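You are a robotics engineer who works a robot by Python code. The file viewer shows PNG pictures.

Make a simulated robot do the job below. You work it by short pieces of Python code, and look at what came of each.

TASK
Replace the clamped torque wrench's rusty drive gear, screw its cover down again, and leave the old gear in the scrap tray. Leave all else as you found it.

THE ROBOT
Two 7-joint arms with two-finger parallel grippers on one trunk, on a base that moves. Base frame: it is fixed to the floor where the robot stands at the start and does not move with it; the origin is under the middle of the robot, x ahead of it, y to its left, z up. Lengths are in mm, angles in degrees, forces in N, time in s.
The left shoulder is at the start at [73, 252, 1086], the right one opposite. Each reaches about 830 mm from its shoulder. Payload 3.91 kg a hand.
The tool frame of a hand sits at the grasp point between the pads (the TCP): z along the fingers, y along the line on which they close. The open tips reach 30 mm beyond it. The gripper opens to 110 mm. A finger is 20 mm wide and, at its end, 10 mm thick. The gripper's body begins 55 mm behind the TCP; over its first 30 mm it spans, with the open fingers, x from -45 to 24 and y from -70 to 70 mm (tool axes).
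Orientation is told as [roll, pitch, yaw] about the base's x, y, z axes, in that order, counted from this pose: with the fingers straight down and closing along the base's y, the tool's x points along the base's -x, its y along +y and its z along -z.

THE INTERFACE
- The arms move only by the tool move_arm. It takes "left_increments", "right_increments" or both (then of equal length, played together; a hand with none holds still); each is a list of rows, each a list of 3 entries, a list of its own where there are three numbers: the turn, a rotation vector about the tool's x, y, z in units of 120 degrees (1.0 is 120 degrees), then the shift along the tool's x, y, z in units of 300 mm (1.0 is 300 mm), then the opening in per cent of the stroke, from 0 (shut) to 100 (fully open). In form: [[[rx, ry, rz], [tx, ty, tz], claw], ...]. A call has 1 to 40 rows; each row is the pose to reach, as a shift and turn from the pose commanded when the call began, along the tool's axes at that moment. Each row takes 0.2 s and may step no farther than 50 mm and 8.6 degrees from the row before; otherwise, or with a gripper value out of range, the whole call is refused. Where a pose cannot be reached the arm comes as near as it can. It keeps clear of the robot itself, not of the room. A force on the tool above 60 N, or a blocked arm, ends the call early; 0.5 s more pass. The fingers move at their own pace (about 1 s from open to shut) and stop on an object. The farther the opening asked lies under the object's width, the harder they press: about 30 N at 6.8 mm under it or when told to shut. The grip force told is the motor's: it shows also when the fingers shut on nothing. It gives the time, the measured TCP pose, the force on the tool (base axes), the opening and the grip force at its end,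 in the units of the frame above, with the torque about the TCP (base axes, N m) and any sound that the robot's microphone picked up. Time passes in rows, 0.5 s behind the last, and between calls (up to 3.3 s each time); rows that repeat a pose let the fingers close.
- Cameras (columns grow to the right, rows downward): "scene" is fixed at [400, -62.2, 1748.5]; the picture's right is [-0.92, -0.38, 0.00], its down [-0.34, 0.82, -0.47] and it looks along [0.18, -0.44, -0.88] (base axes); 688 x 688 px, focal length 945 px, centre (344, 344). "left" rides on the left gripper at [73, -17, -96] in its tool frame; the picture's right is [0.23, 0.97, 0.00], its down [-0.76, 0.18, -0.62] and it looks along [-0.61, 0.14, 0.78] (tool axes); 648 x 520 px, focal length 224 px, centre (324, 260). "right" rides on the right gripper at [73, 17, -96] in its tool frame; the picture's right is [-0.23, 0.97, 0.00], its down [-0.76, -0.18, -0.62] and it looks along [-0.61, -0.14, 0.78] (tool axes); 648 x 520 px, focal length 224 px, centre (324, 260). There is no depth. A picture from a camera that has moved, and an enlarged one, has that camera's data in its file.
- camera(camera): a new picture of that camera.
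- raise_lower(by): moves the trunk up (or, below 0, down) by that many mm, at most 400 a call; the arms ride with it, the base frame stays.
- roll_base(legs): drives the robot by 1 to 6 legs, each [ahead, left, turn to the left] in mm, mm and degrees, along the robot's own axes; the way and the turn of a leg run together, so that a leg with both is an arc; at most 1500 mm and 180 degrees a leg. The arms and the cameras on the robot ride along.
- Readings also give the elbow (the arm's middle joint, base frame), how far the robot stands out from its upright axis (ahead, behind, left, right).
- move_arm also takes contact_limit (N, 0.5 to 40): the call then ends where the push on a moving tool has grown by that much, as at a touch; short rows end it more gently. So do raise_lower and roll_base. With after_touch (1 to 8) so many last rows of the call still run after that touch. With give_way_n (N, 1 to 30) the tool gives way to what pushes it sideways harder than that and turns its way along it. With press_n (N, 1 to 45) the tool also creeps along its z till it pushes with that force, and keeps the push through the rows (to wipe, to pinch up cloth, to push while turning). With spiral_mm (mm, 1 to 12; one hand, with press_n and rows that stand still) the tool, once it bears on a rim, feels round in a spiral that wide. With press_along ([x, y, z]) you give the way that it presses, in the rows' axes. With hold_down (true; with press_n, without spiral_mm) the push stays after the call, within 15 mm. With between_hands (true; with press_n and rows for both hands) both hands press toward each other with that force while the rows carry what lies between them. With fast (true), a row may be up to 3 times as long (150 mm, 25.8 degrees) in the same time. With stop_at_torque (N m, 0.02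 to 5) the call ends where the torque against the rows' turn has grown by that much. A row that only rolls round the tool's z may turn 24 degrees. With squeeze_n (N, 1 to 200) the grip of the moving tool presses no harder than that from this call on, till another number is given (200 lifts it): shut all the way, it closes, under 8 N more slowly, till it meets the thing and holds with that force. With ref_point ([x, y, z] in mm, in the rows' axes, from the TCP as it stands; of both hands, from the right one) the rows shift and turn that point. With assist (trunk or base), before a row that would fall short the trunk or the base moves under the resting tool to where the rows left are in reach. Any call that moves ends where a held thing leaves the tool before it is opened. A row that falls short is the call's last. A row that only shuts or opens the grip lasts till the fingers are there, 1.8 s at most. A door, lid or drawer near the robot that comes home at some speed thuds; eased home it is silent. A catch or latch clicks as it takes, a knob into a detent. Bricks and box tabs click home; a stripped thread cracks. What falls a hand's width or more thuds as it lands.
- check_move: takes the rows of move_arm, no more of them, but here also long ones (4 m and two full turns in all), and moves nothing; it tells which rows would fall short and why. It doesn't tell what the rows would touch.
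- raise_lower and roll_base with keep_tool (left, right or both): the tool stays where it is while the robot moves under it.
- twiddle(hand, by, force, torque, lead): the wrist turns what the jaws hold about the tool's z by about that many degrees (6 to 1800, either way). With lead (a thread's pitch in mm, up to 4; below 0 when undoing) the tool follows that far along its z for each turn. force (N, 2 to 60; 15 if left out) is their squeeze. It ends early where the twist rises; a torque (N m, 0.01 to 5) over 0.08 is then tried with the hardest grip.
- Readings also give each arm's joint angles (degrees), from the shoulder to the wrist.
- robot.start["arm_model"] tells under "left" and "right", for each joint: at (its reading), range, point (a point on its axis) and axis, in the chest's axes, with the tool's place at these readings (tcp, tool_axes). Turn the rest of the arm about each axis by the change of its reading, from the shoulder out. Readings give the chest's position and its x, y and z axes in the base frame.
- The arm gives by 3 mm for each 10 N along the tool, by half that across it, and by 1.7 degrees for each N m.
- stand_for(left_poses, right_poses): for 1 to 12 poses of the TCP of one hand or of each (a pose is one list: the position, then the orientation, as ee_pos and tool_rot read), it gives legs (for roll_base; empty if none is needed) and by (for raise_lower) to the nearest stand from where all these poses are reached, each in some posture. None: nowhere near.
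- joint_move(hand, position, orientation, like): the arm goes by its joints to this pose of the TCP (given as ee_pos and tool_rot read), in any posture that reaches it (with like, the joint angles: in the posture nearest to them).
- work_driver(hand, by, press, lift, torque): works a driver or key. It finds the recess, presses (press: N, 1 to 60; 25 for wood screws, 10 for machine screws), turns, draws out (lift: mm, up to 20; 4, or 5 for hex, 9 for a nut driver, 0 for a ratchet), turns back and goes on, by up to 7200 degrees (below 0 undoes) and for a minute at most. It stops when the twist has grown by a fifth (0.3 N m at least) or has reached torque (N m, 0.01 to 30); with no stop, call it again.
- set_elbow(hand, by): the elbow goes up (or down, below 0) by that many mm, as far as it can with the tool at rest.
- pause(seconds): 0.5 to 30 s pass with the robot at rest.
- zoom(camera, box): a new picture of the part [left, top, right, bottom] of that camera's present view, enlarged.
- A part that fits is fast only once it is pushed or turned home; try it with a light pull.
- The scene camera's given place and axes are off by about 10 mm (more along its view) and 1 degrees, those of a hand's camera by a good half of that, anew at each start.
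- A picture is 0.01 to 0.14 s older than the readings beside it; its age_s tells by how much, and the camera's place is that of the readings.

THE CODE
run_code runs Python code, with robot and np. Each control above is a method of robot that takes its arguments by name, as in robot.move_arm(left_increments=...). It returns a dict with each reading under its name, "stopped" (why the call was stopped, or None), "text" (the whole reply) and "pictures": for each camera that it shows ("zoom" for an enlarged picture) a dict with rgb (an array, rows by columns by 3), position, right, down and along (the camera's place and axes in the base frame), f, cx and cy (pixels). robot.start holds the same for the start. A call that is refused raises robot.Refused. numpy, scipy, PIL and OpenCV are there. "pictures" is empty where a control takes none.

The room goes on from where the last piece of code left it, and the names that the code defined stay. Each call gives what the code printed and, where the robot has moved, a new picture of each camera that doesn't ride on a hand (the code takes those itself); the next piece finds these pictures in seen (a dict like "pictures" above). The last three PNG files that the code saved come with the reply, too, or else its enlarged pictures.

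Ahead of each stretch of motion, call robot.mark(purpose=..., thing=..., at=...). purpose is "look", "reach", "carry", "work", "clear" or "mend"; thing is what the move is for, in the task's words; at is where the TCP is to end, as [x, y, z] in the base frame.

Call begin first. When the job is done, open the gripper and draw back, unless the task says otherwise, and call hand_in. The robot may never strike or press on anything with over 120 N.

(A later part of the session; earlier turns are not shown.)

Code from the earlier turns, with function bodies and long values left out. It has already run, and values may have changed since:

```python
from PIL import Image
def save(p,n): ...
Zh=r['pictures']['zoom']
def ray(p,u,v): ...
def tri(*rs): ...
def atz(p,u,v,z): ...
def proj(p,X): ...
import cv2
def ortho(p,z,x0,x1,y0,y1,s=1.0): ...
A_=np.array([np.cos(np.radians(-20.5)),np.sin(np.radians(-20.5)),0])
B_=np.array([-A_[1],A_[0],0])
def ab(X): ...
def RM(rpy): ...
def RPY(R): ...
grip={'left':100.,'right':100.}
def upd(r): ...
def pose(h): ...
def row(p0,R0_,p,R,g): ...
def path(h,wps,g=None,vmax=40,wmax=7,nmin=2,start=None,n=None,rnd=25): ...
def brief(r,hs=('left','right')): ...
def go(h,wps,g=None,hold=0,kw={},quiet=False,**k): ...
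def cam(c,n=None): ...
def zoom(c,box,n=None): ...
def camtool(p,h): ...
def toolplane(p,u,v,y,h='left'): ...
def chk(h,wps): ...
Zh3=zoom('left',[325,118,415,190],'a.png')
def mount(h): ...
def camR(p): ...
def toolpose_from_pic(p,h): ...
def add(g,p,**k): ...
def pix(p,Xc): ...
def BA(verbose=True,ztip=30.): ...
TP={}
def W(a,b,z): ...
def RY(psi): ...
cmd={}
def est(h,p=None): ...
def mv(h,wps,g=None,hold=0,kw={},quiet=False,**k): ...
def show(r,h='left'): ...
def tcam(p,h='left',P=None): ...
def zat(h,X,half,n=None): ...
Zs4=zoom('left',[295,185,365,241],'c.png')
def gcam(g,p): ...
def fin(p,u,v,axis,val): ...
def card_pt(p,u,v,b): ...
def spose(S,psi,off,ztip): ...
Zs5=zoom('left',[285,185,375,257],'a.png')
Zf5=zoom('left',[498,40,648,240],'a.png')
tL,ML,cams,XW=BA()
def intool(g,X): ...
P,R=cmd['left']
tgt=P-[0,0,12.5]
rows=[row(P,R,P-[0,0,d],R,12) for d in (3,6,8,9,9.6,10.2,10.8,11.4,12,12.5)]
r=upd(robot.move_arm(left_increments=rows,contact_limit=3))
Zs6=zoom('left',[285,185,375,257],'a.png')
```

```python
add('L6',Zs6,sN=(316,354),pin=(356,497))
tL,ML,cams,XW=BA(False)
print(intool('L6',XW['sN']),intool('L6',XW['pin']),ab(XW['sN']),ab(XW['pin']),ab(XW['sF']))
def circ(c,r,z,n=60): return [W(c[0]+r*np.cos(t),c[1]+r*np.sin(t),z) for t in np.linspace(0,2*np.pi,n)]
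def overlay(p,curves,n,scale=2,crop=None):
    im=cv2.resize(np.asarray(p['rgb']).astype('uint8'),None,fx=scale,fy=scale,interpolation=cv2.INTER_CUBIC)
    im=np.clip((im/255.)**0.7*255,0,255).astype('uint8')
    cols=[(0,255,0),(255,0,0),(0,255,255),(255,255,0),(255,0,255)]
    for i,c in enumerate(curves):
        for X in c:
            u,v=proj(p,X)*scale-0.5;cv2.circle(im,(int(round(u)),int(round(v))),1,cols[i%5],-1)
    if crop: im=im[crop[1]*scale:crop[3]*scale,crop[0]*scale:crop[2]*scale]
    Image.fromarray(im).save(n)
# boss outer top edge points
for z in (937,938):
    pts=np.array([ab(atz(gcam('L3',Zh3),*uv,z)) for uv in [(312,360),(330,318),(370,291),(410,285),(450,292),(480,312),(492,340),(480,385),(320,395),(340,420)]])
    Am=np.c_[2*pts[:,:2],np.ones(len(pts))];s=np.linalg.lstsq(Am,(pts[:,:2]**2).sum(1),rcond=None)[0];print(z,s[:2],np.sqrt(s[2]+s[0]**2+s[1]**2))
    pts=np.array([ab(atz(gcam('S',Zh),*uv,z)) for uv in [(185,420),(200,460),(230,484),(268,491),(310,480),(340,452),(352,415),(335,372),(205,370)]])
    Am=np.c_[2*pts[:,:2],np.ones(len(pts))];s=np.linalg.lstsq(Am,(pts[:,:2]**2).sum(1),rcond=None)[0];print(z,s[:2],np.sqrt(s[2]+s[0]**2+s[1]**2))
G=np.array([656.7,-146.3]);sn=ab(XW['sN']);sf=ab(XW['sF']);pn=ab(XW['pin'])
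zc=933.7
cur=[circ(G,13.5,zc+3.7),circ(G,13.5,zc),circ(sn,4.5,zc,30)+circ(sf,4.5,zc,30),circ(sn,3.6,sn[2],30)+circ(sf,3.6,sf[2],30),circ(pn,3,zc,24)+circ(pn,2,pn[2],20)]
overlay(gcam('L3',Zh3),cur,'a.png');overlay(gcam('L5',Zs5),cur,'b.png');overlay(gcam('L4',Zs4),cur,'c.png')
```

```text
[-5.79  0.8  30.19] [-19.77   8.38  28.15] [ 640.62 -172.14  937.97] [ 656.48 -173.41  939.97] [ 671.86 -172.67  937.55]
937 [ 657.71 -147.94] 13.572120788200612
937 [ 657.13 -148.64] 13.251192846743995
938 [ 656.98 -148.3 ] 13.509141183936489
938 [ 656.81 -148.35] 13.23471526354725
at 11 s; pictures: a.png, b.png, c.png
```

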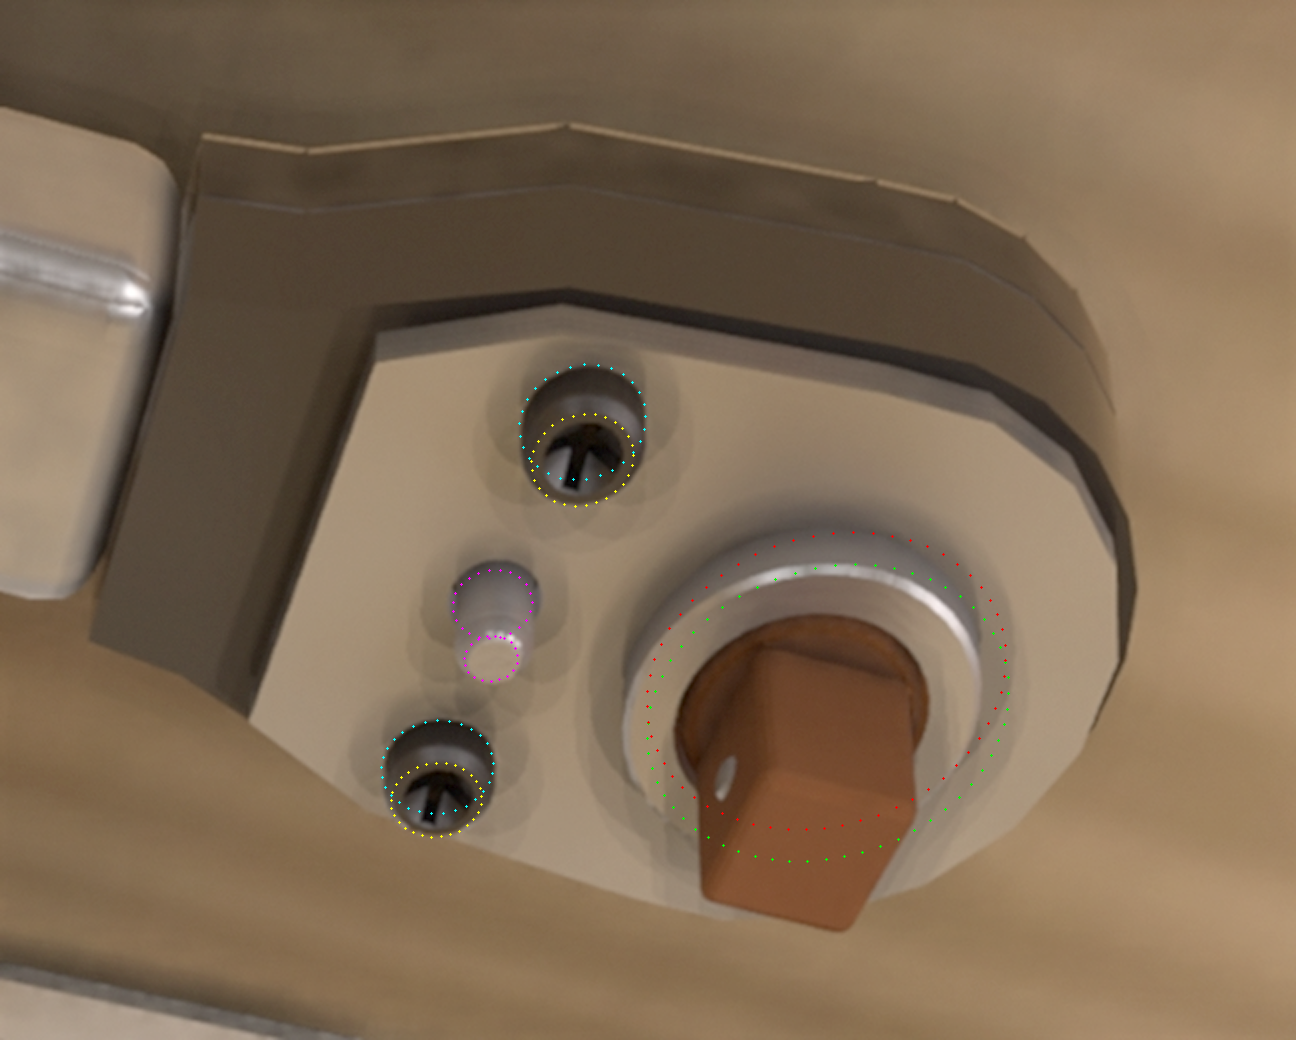

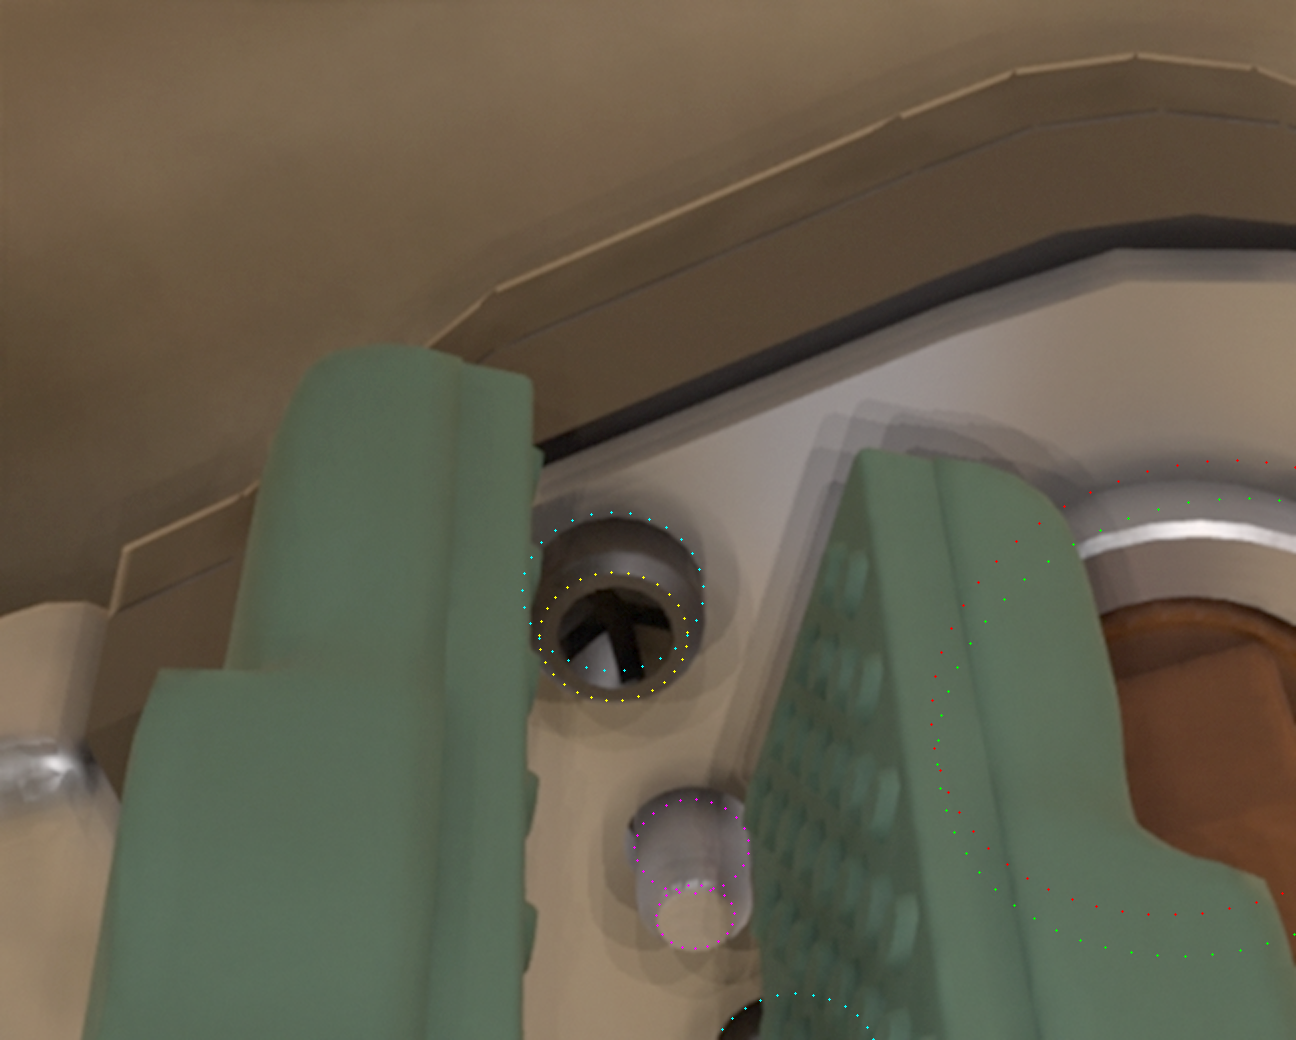

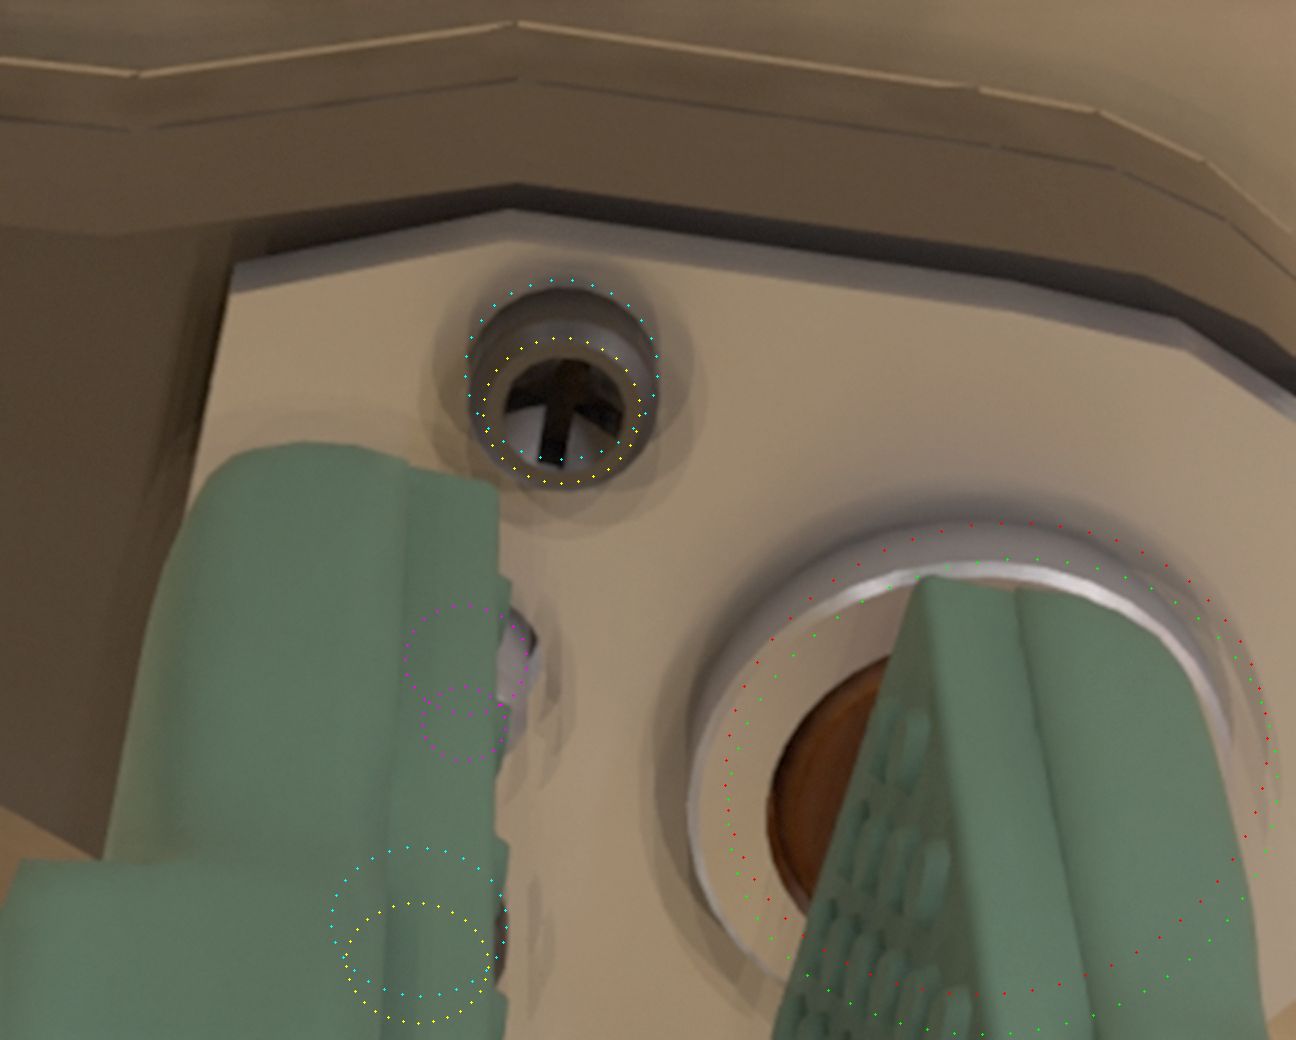

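```python
G=np.array([656.9,-148.3]);SN=ab(XW['sN'])[:2];SF=ab(XW['sF'])[:2];PIN=ab(XW['pin'])[:2]
def clear(S,psi,off,w,C,rad):
    c,s=np.cos(np.radians(psi)),np.sin(np.radians(psi));d=np.array(C)-S
    x=d@[c,s]+off;y=abs(d@[-s,c])
    return np.hypot(max(abs(x)-10,0),max(w/2-y,y-w/2-10,0))-rad
for psi in range(-10,70,5): print(psi,[round(clear(SN,psi,6.5,w,C,r_),1) for w in (13.4,12.3,8.5) for C,r_ in((G,13.5),(PIN,3))])
P0=W(635.22,-168.89,968.2);cmd['left']=(P0,RY(-33))
OFF=6.5
wp=[spose(SN,p,OFF,z) for p,z in((-30,939.2),(-20,939.4),(-8,939.4),(3,939.2))]
robot.mark(purpose='reach',thing='near cover screw',at=spose(SN,3,OFF,934)[0].tolist())
r=mv('left',wp,vmax=10,wmax=8)
Zs7=zoom('left',[285,185,375,257],'a.png')
TP['L7']=est('left',Zs7);print(ab(TP['L7'][0]),RPY(TP['L7'][1]),ab(cmd['left'][0]))
print(proj(tcam(Zs7,P=TP['L7']),XW['sN']),proj(tcam(Zs7,P=cmd['left']),XW['sN']))
```

```text
-10 [np.float64(-0.7), np.float64(10.4), np.float64(-0.3), np.float64(10.2), np.float64(1.2), np.float64(9.6)]
-5 [np.float64(0.1), np.float64(11.0), np.float64(0.5), np.float64(10.8), np.float64(1.8), np.float64(10.1)]
0 [np.float64(1.1), np.float64(10.5), np.float64(1.4), np.float64(10.3), np.float64(2.5), np.float64(9.7)]
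5 [np.float64(2.3), np.float64(9.9), np.float64(2.5), np.float64(9.7), np.float64(3.4), np.float64(9.3)]
10 [np.float64(3.6), np.float64(9.2), np.float64(3.8), np.float64(9.1), np.float64(4.4), np.float64(8.9)]
15 [np.float64(5.0), np.float64(8.6), np.float64(5.1), np.float64(8.5), np.float64(5.5), np.float64(8.5)]
20 [np.float64(6.5), np.float64(8.0), np.float64(6.5), np.float64(8.0), np.float64(6.6), np.float64(8.0)]
25 [np.float64(7.8), np.float64(7.3), np.float64(7.8), np.float64(7.3), np.float64(7.8), np.float64(7.3)]
30 [np.float64(9.0), np.float64(6.6), np.float64(9.0), np.float64(6.6), np.float64(9.0), np.float64(6.6)]
35 [np.float64(10.0), np.float64(5.8), np.float64(10.0), np.float64(5.8), np.float64(10.0), np.float64(5.8)]
40 [np.float64(10.8), np.float64(4.8), np.float64(10.8), np.float64(4.8), np.float64(10.8), np.float64(4.8)]
45 [np.float64(11.4), np.float64(3.8), np.float64(11.4), np.float64(3.8), np.float64(11.4), np.float64(3.8)]
50 [np.float64(12.0), np.float64(2.7), np.float64(11.9), np.float64(2.7), np.float64(11.8), np.float64(2.7)]
55 [np.float64(12.7), np.float64(1.6), np.float64(12.5), np.float64(1.6), np.float64(12.2), np.float64(1.6)]
60 [np.float64(12.2), np.float64(0.3), np.float64(12.1), np.float64(0.3), np.float64(11.9), np.float64(0.3)]
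65 [np.float64(11.6), np.float64(-0.9), np.float64(11.5), np.float64(-0.9), np.float64(11.5), np.float64(-0.8)]
t 12.6 stop: None | left ab [ 632.89 -173.65  968.9 ] rpy [0.1 0.1 2.9] Fab [ 0.4  -0.49  0.  ] T [0.01, -0.01, 0.02] w 13.4 0.0
[ 633.13 -172.62  968.69] [  0.1    0.15 -17.57] [ 634.12 -172.48  969.2 ]
[303.27 365.41] [305.49 352.88]
at 13 s; pictures: scene, a.png
```

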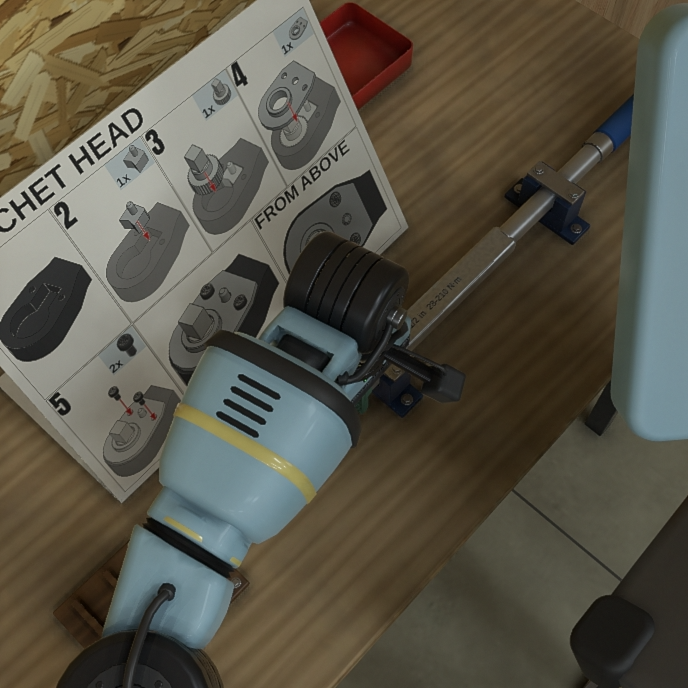

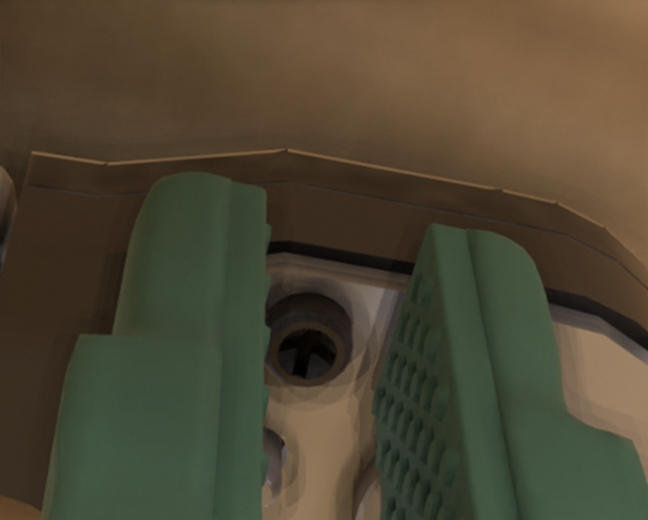

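```python
P,R=cmd['left']
rows=[row(P,R,P-[0,0,d],R,12) for d in (2,3.5,4.2,4.7,5.2,5.7,6.2,6.7,7.2)]
r=upd(robot.move_arm(left_increments=rows,contact_limit=3));show(r)
Zs8=zoom('left',[285,185,375,257],'a.png')
TP['L8']=est('left',Zs8);print(ab(TP['L8'][0]),RPY(TP['L8'][1]))
for dz in(4,5,6): print(dz,proj(tcam(Zs8,P=(P-[0,0,dz],R)),XW['sN']))
```

```text
t 14.5 stop: None | left ab [ 634.55 -172.07  964.2 ] rpy [0.1 0.  2.8] Fab [-0.12  0.6   2.5 ] T [0.0, -0.01, 0.0] w 13.4 0.0
[ 634.08 -171.79  964.07] [  0.08   0.07 -17.7 ]
4 [305.81 376.01]
5 [305.89 381.94]
6 [305.97 387.93]
at 15 s; pictures: scene, a.png
```

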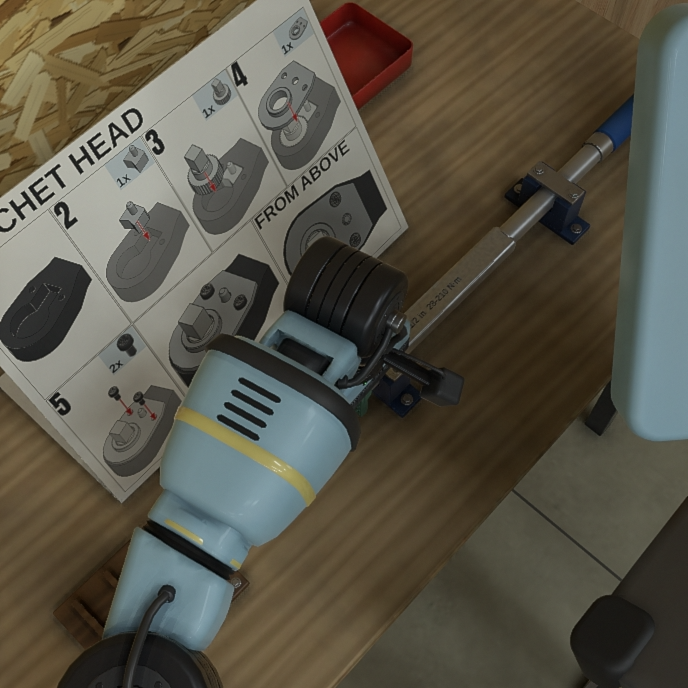

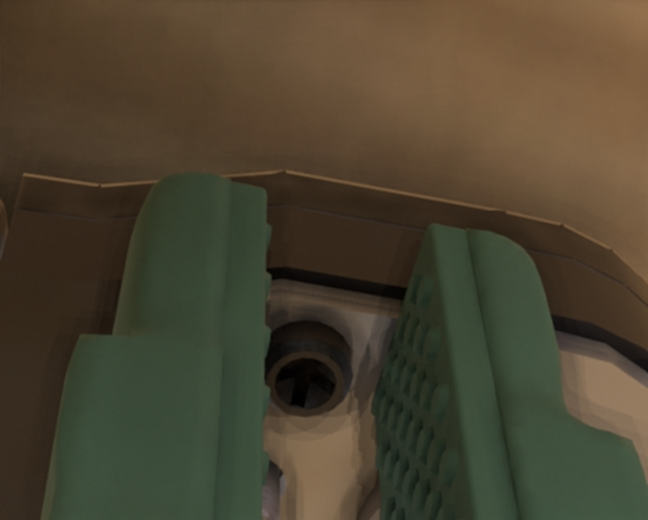

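```python
cmd['left']=(P-[0,0,7.2],R)
def play(h,seq,**kw):
    """seq: list of (P,R,g)"""
    p0,R0_=cmd[h]
    r=upd(robot.move_arm(**{h+'_increments':[row(p0,R0_,P,R,g) for P,R,g in seq]},**kw))
    if r['stopped'] is None: cmd[h]=(np.array(seq[-1][0]),seq[-1][1]);grip[h]=seq[-1][2]
    else: cmd[h]=est(h)
    return r
ZT=934.4
robot.mark(purpose='work',thing='near cover screw (undo)',at=spose(SN,55,OFF,ZT)[0].tolist())
r=play('left',[(*spose(SN,3,OFF,ZT),12),(*spose(SN,3,OFF,ZT),0),(*spose(SN,3,OFF,ZT),0),(*spose(SN,3,OFF,ZT),0)]);show(r)
zoom('left',[285,185,375,257],'a.png')
r=play('left',[(*spose(SN,p,OFF,ZT),0) for p in (6,11,17,24,32,40,48,55,55,55)],stop_at_torque=0.8);show(r)
zoom('left',[285,185,375,257],'b.png')
```

```text
t 15.6 stop: None | left ab [ 634.6  -171.95  964.4 ] rpy [0.1 0.  2.8] Fab [0.81 0.41 0.  ] T [0.06, -0.02, 0.02] w 8.0 30.1
t 17.7 stop: None | left ab [ 638.1  -178.43  963.9 ] rpy [-0.1 -0.1 54.9] Fab [ 0.31 -1.7   0.6 ] T [-0.02, 0.01, 0.04] w 8.0 30.1
at 18 s; pictures: scene, a.png, b.png
```

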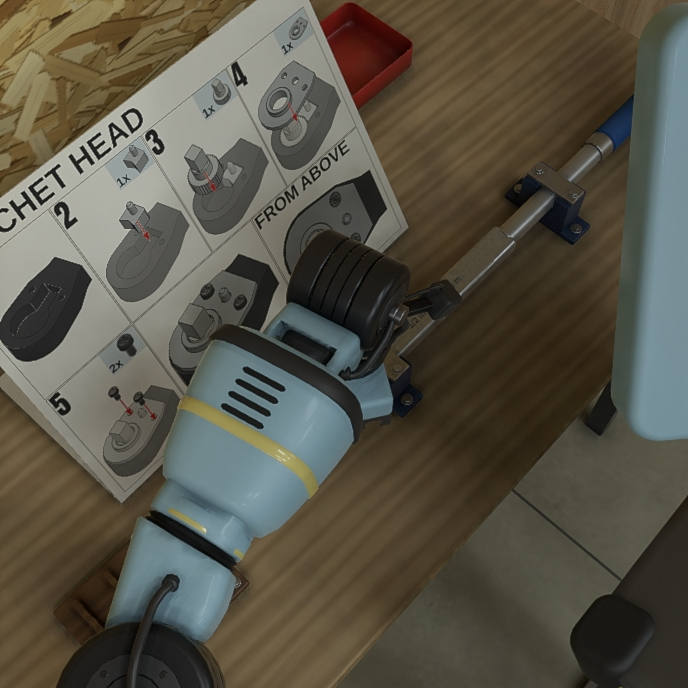

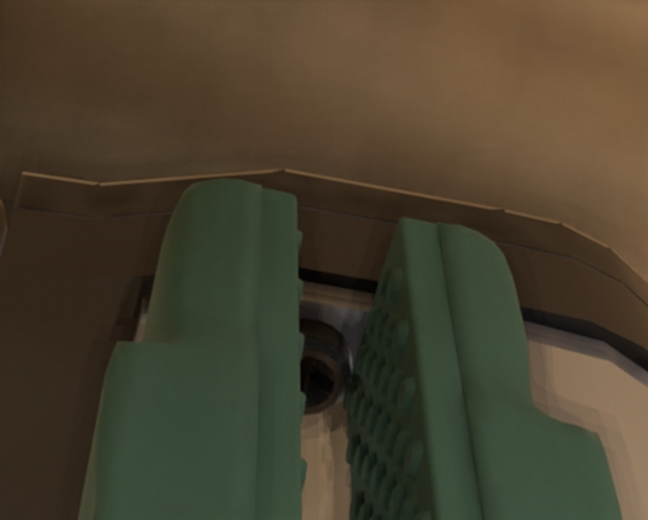

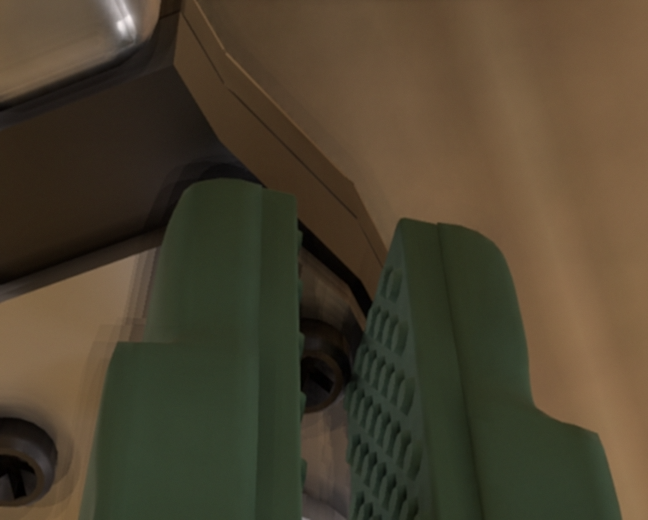

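```python
def bright(p,gam=0.5):
    return np.clip((np.asarray(p['rgb'])/255.)**gam*255,0,255).astype('uint8')
def sz(): return zoom('left',[314,223,344,247])
za=sz()
r=play('left',[(*spose(SN,55,OFF,ZT),11.5)]+[(*spose(SN,55,OFF,ZT),11.5)]);show(r)
zb=sz()
r=play('left',[(*spose(SN,p,OFF,ZT),11.5) for p in (49,41,33,25,17,9,3,1)]);show(r)
zc_=sz()
Image.fromarray(np.concatenate([bright(z)[:,100:550] for z in(za,zb,zc_)],1)).save('a.png')
```

```text
t 18.5 stop: None | left ab [ 636.99 -175.75  962.9 ] rpy [-0.1 -0.1 54.9] Fab [-0.13  0.06  0.8 ] T [-0.01, -0.01, -0.01] w 12.9 0.0
t 20.4 stop: None | left ab [ 633.61 -172.42  964.3 ] rpy [0.2 0.1 0.9] Fab [0.68 0.47 0.1 ] T [0.0, 0.03, 0.02] w 12.9 0.1
at 20 s; pictures: scene, a.png
```

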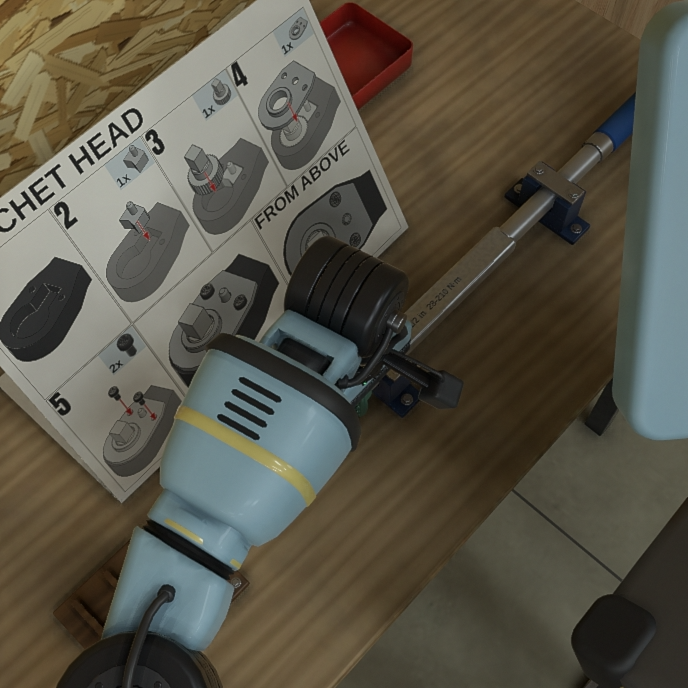

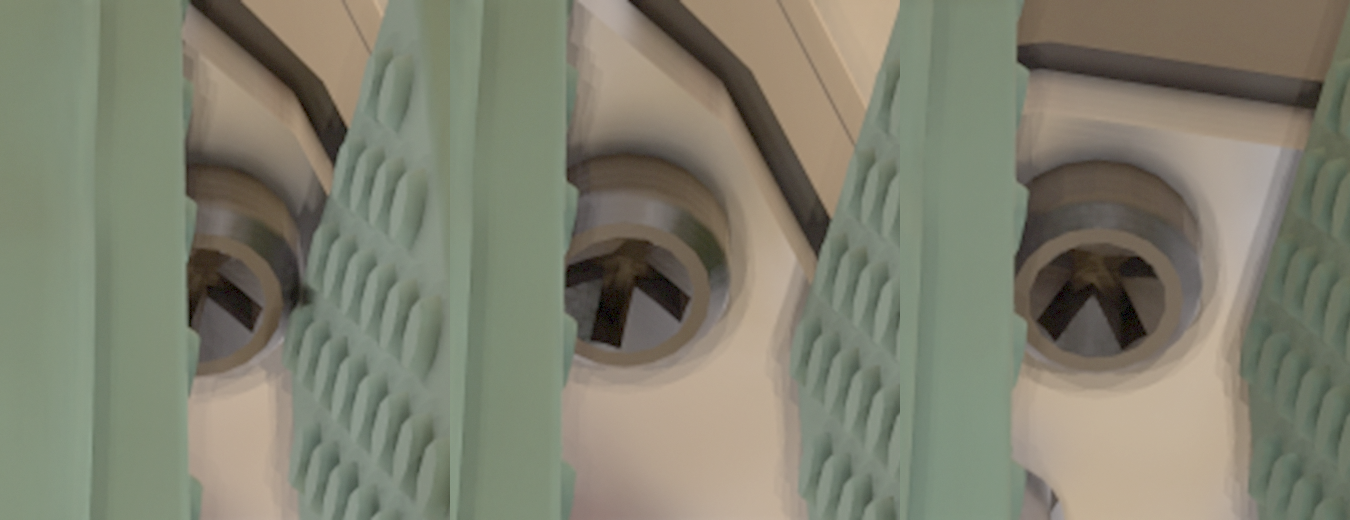

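```python
GO=11.5
def stroke(S,off,p0,p1,z,dz,gc=0,back=True):
    seq=[(*spose(S,p0,off,z),gc)]
    for f in (.16,.5,.84,1,1): seq.append((*spose(S,p0+(p1-p0)*f,off,z+dz*f),gc))
    if back:
        seq.append((*spose(S,p1,off,z+dz),GO))
        for f in (.16,.5,.84,1,1): seq.append((*spose(S,p1+(p0-p1)*f,off,z+dz),GO))
    return seq
def strokes(S,off,p0,p1,z,dz,n,gc=0):
    while n>0:
        seq=[]
        for i in range(min(3,n)): seq+=stroke(S,off,p0,p1,z,dz,gc);z+=dz;n-=1
        r=play('left',seq,fast=True)
        if r['stopped']: break
    show(r);return z
def check(S,ztops,n='a.png',box=[305,215,353,253]):
    p=zoom('left',box);q=tcam(p,P=cmd['left'])
    overlay(q,[circ(S,3.6,z,40) for z in ztops],n,scale=1);return q
turned=52
ZT=strokes(SN,OFF,1,56,ZT,0.8*55/360,6);turned+=6*55
print(ZT,turned)
q=check(SN,[937.97+0.8*turned/360])
```

```text
t 37.8 stop: None | left ab [ 634.44 -172.65  965.1 ] rpy [-0.1  0.   0.7] Fab [-0.2  -0.61  0.2 ] T [0.0, -0.01, 0.0] w 12.8 0.0
935.1333333333336 382
at 38 s; pictures: scene, a.png
```

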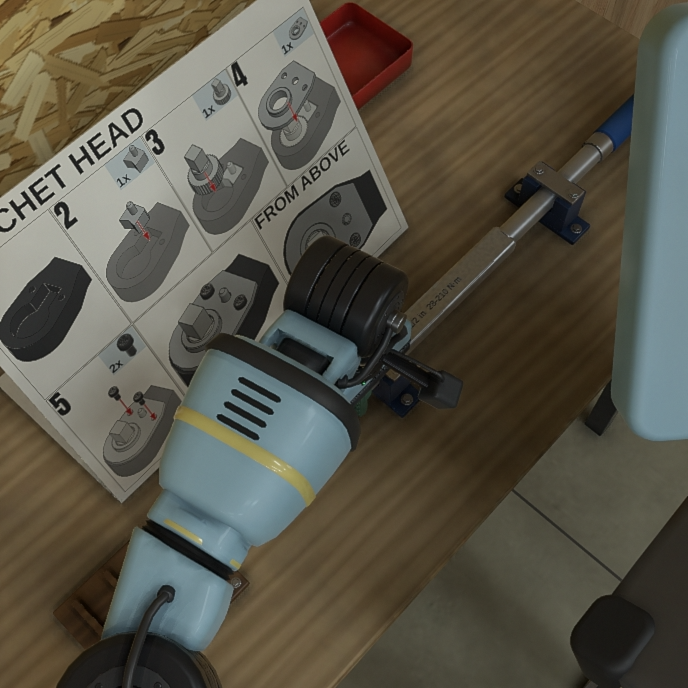

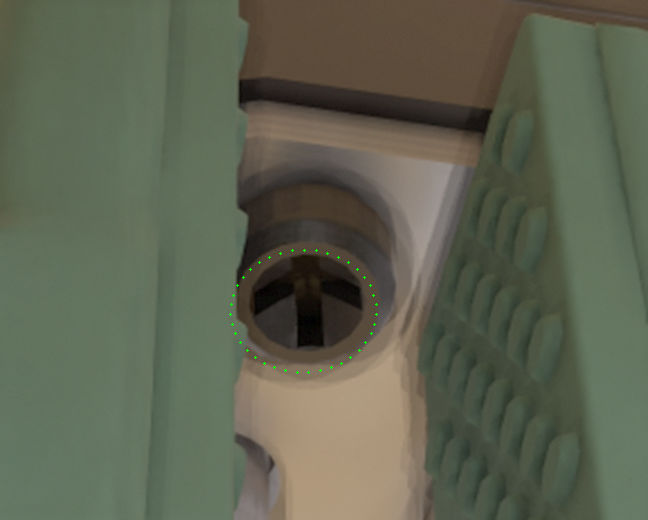

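```python
print(zc_['f'],zc_['cx'],zc_['cy'],q['f'],q['cx'],q['cy'])
z2=sz()
Image.fromarray(np.concatenate([bright(z) for z in(zc_,z2)],1)).save('a.png')
def shift(a,b,box):
    A=cv2.cvtColor(bright(a),cv2.COLOR_RGB2GRAY).astype('float32');B=cv2.cvtColor(bright(b),cv2.COLOR_RGB2GRAY).astype('float32')
    T=A[box[1]:box[3],box[0]:box[2]];m=cv2.matchTemplate(B,T,cv2.TM_CCOEFF_NORMED);_,v,_,l=cv2.minMaxLoc(m)
    return l[0]-box[0],l[1]-box[1],round(v,2)
print(shift(zc_,z2,[230,30,480,130]),shift(zc_,z2,[222,450,290,505]))
```

```text
3578.0 244.0 660.0 3018.9 256.5 611.0
(5, -15, 0.99) (8, -15, 0.98)
at 38 s; pictures: a.png
```

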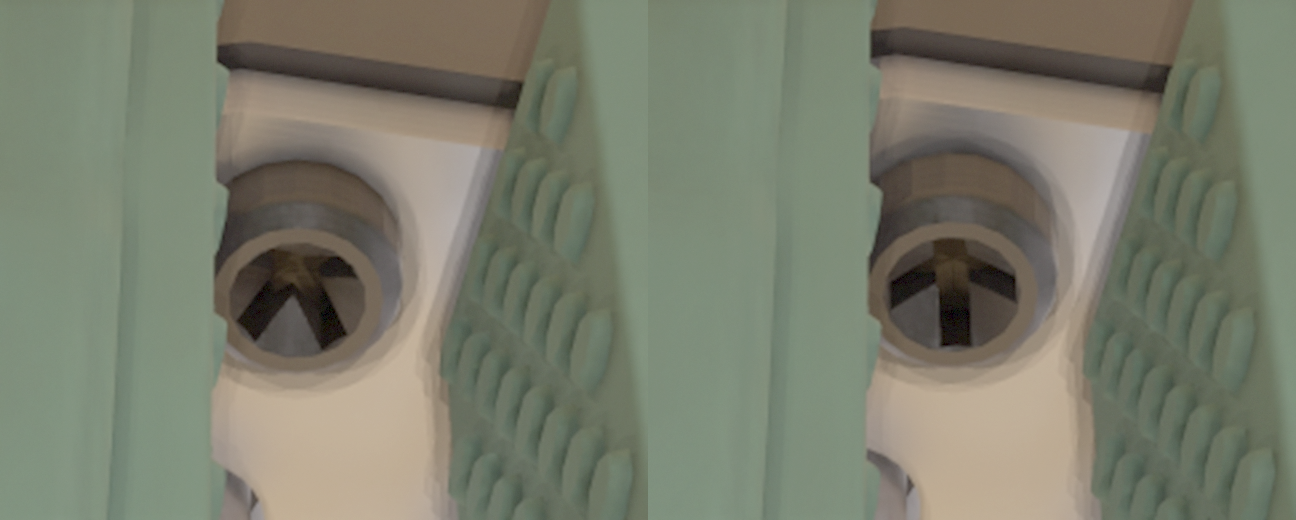

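```python
def gray(p): return cv2.GaussianBlur(cv2.cvtColor(bright(p),cv2.COLOR_RGB2GRAY).astype('float32'),(0,0),1.2)
def ringfind(p,guess,rad=(67,57),span=30):
    """centre of the recess rim: dark inside, lighter ring outside"""
    g=gray(p);t=np.linspace(0,2*np.pi,90,endpoint=False);best=None
    from scipy.ndimage import map_coordinates as mc
    for du in np.arange(-span,span+1,1.):
        dv=np.arange(-span,span+1,1.)[:,None]
        f=lambda k: mc(g,[guess[1]+dv+(rad[1]+k)*np.sin(t)[None],guess[0]+du+0*dv+(rad[0]+k)*np.cos(t)[None]],order=1)
        s=np.clip(f(4)-f(-4),-10,25).mean(1);i=s.argmax()
        if best is None or s[i]>best[0]: best=(s[i],guess[0]+du,guess[1]+dv[i,0])
    return best
print(ringfind(zc_,(300,297)),ringfind(z2,(300,297)))
prev=z2;pr=ringfind(z2,(300,297));rise=0.8*turned/360;log=[]
def subshift(a,b,box):
    A=gray(a);B=gray(b);T=A[box[1]:box[3],box[0]:box[2]];m=cv2.matchTemplate(B,T,cv2.TM_CCOEFF_NORMED);_,v,_,l=cv2.minMaxLoc(m)
    return l[0]-box[0],l[1]-box[1],round(v,2)
def big(): return zoom('left',[308,208,348,240])
prev=big();print(prev['f'],prev['cx'],prev['cy'])
robot.mark(purpose='work',thing='near cover screw (undo)',at=spose(SN,1,OFF,ZT+2)[0].tolist())
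hist=[prev]
for k in range(3):
    ZT=strokes(SN,OFF,1,56,ZT,0.8*55/360,3);turned+=165
    p=big();hist.append(p)
    print(turned,ringfind(p,(323,405)),subshift(hist[0],p,[260,130,480,215]))
print(ringfind(hist[0],(323,405)))
Image.fromarray(np.concatenate([bright(z)[:,200:520] for z in hist],1)).save('a.png')
```

```text
(np.float32(24.2235), np.float64(297.0), np.float64(301.0)) (np.float32(24.608486), np.float64(303.0), np.float64(294.0))
3578.0 260.0 836.0
t 46.8 stop: None | left ab [ 634.66 -172.67  965.  ] rpy [-0.1  0.   0.8] Fab [-0.68  0.39 -0.7 ] T [-0.02, 0.01, 0.01] w 12.8 0.0
547 (np.float32(8.067685), np.float64(351.0), np.float64(375.0)) (-3, -2, 0.99)
t 55.9 stop: None | left ab [ 634.48 -172.74  966.7 ] rpy [ 0.2 -0.2  0.8] Fab [ 0.26 -0.12  1.  ] T [-0.02, -0.03, 0.02] w 12.5 0.1
712 (np.float32(8.388894), np.float64(301.0), np.float64(435.0)) (3, -33, 0.99)
t 64.7 stop: None | left ab [ 633.47 -172.05  967.1 ] rpy [-0.3  0.1  0.6] Fab [ 0.15  0.16 -0.7 ] T [-0.01, 0.0, -0.01] w 12.5 0.1
877 (np.float32(8.734748), np.float64(347.0), np.float64(394.0)) (-6, -3, 0.99)
(np.float32(7.4438777), np.float64(353.0), np.float64(385.0))
at 65 s; pictures: scene, a.png
```

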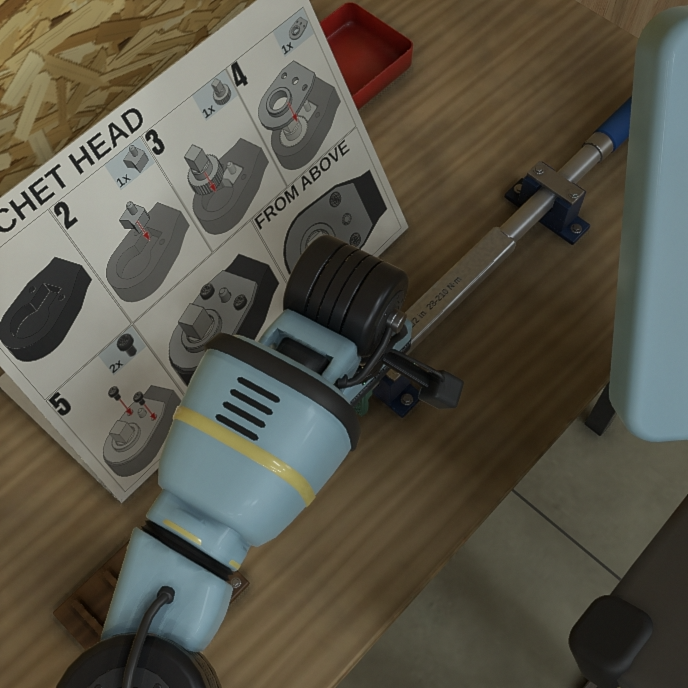

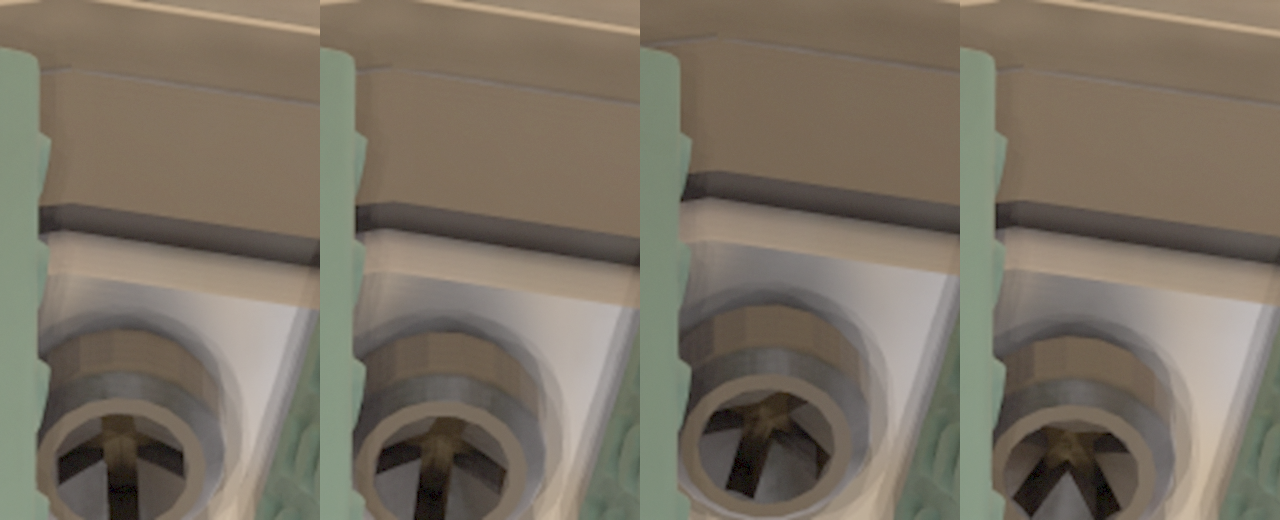

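```python
def big(): return zoom('left',[308,215,348,247])
def rise_meas(p,ref,box,guess=(319,355)):
    r=ringfind(p,guess,span=40);s=subshift(ref,p,box);return r,s,(r[2]-s[1])
for p in hist:
    r=ringfind(p,(319,462));s=subshift(hist[0],p,[260,180,480,290]);print(r,s,(r[2]-s[1]))
ref=big();b0=[260,70,480,180];print(rise_meas(ref,ref,b0))
hist=[ref];last=rise_meas(ref,ref,b0)[2];vals=[last]
for k in range(4):
    ZT=strokes(SN,OFF,1,56,ZT,0.8*55/360,3);turned+=165
    p=big();hist.append(p);m=rise_meas(p,ref,b0);print(turned,m);vals.append(m[2])
    if vals[-1]-vals[-2]<2: print('stall?');break
Image.fromarray(np.concatenate([bright(z)[:,200:480] for z in hist],1)).save('a.png')
```

```text
(np.float32(18.316746), np.float64(319.0), np.float64(468.0)) (0, 0, 1.0) 468.0
(np.float32(17.051167), np.float64(319.0), np.float64(472.0)) (-3, -2, 1.0) 474.0
(np.float32(22.816265), np.float64(325.0), np.float64(446.0)) (5, -33, 1.0) 479.0
(np.float32(17.21007), np.float64(311.0), np.float64(476.0)) (-4, -3, 0.99) 479.0
((np.float32(23.186607), np.float64(310.0), np.float64(364.0)), (0, 0, 1.0), np.float64(364.0))
t 73.3 stop: None | left ab [ 634.45 -172.96  966.  ] rpy [-0.  -0.1  0.9] Fab [0.18 0.39 0.2 ] T [0.04, 0.02, 0.01] w 12.5 0.1
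1042 ((np.float32(24.065386), np.float64(316.0), np.float64(377.0)), (5, 6, 1.0), np.float64(371.0))
t 82.4 stop: None | left ab [ 633.55 -170.84  967.8 ] rpy [-0.  -0.1  0.8] Fab [-0.12  0.6   0.8 ] T [0.0, 0.01, -0.01] w 12.5 0.0
1207 ((np.float32(22.423086), np.float64(301.0), np.float64(372.0)), (1, -2, 1.0), np.float64(374.0))
t 91.2 stop: None | left ab [ 633.42 -171.64  968.3 ] rpy [0.1 0.  0.8] Fab [-0.05 -0.44  0.4 ] T [-0.03, -0.02, 0.02] w 12.5 0.2
1372 ((np.float32(24.48428), np.float64(297.0), np.float64(354.0)), (5, -21, 1.0), np.float64(375.0))
stall?
at 91 s; pictures: scene, a.png
```

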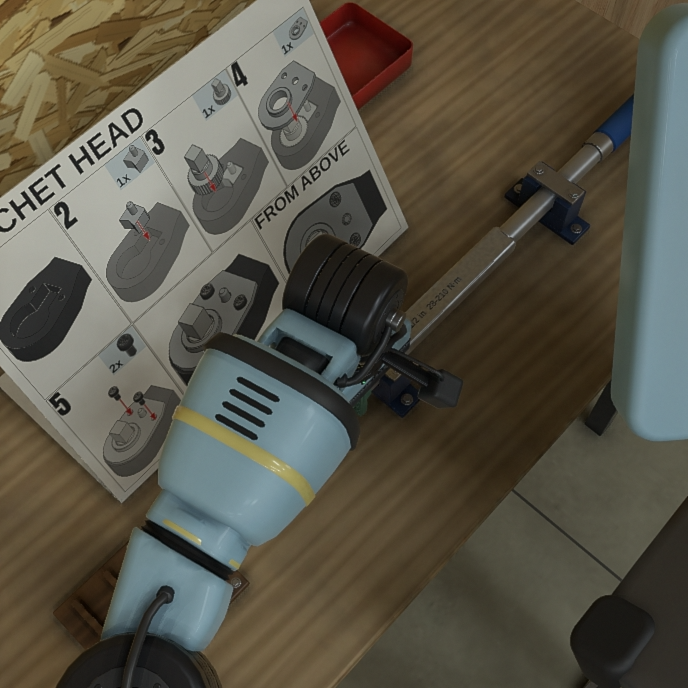

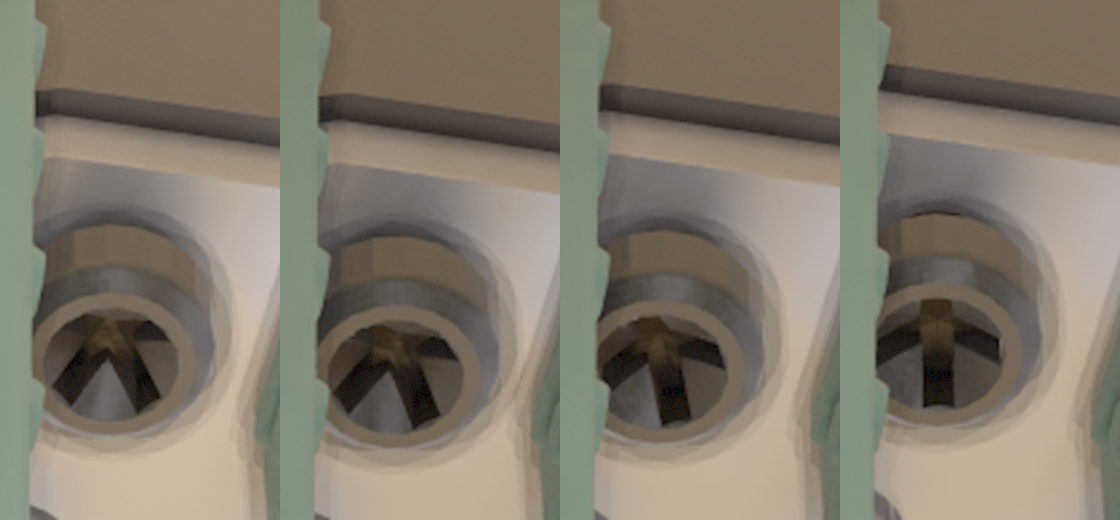

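```python
pz=zoom('scene',[90,320,180,440])
qz=gcam('S',pz)
# rectify card plane
o=W(747.5,20,882);e1=-B_;e2=A_*np.sin(np.radians(31))+np.array([0,0,np.cos(np.radians(31))])
us=np.arange(0,140,0.15);vs=np.arange(135,0,-0.15)
U,V=np.meshgrid(us,vs);X=o+U[...,None]*e1+V[...,None]*e2;D=X-qz['position'];zz=D@qz['along']
im=cv2.remap(np.asarray(pz['rgb']).astype('uint8'),(qz['cx']+qz['f']*(D@qz['right'])/zz).astype('float32'),(qz['cy']+qz['f']*(D@qz['down'])/zz).astype('float32'),cv2.INTER_CUBIC)
Image.fromarray(im).save('a.png')
```

```text
at 91 s; pictures: a.png
```

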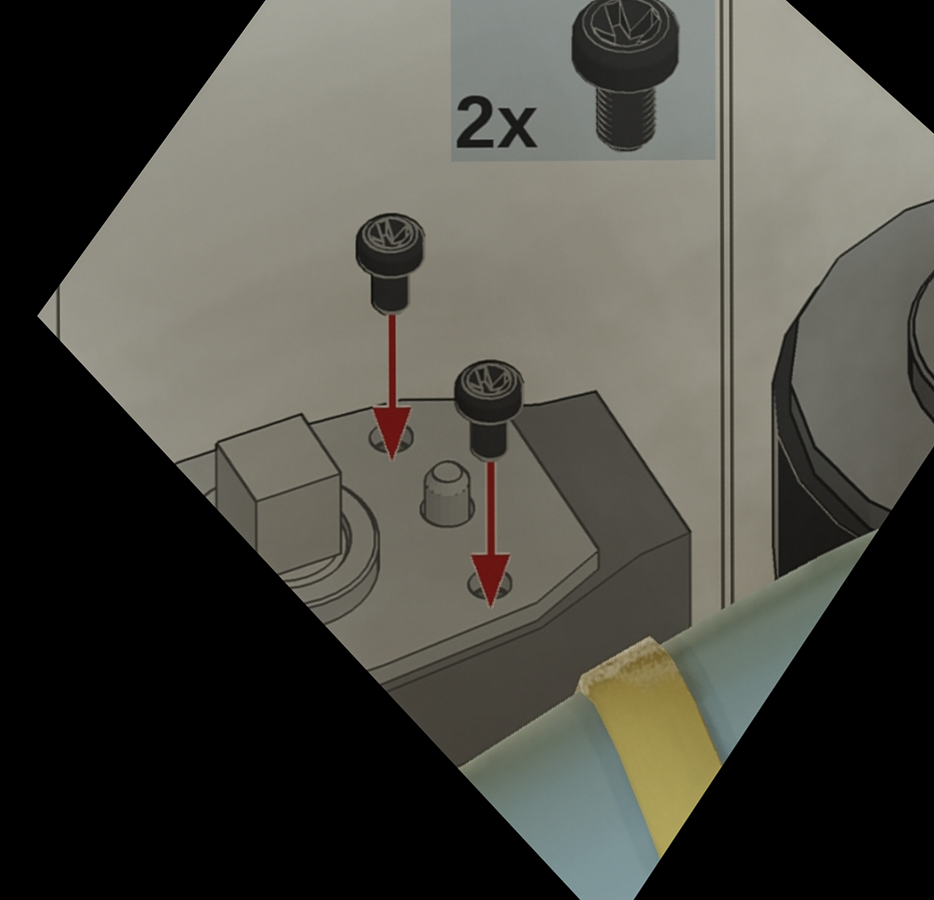

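```python
def screw_in_tool(p,zt,guess=(315,360)):
    r=ringfind(p,guess,span=45);return fin(p,r[1]+.5,r[2]+.5,2,zt),r
for p in hist: print(screw_in_tool(p,26.5))
SNc=SN.copy()+[0,-0.4]
for k in range(4):
    ZT=strokes(SNc,OFF,1,56,ZT,0.8*55/360,3);turned+=165
    p=big();hist.append(p);m=rise_meas(p,ref,b0);t_,r_=screw_in_tool(p,26.5)
    print(turned,round(ZT,2),t_,m[2]-0.13*((m[0][1]-310)-m[1][0]))
    SNc[1]+=0.4*t_[1]
print(SNc,SN)
Image.fromarray(np.concatenate([bright(z)[:,200:480] for z in hist[-4:]],1)).save('a.png')
```

```text
(array([-6.41, -0.25, 26.5 ]), (np.float32(23.186607), np.float64(310.0), np.float64(364.0)))
(array([-6.98,  0.15, 26.5 ]), (np.float32(24.065386), np.float64(316.0), np.float64(377.0)))
(array([-6.88, -0.52, 26.5 ]), (np.float32(22.423086), np.float64(301.0), np.float64(372.0)))
(array([-6.05, -0.89, 26.5 ]), (np.float32(24.48428), np.float64(297.0), np.float64(354.0)))
t 100.2 stop: None | left ab [ 633.91 -173.81  968.2 ] rpy [ 0.1 -0.2  0.8] Fab [-0.66 -0.25  0.5 ] T [-0.01, 0.0, 0.01] w 12.5 0.1
1537 937.7 [-6.15  0.42 26.5 ] 374.7
t 109.0 stop: None | left ab [ 633.63 -171.35  969.3 ] rpy [-0.  -0.3  0.8] Fab [-0.15 -0.16 -0.7 ] T [-0.01, -0.01, 0.0] w 12.4 0.0
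1702 938.07 [-5.36 -0.32 26.5 ] 373.13
t 117.9 stop: None | left ab [ 633.43 -172.81  968.6 ] rpy [0.2 0.  1.1] Fab [0.59 0.43 0.9 ] T [-0.05, 0.03, -0.01] w 12.6 0.1
1867 938.43 [-5.64  0.43 26.5 ] 373.79
t 127.0 stop: None | left ab [ 633.86 -171.37  970.3 ] rpy [ 0.  -0.2  0.7] Fab [-0.57  0.11 -0.2 ] T [0.01, 0.01, 0.01] w 12.6 0.1
2032 938.8 [-4.74 -0.47 26.5 ] 380.87
[ 640.62 -172.52] [ 640.62 -172.14]
at 127 s; pictures: scene, a.png
```

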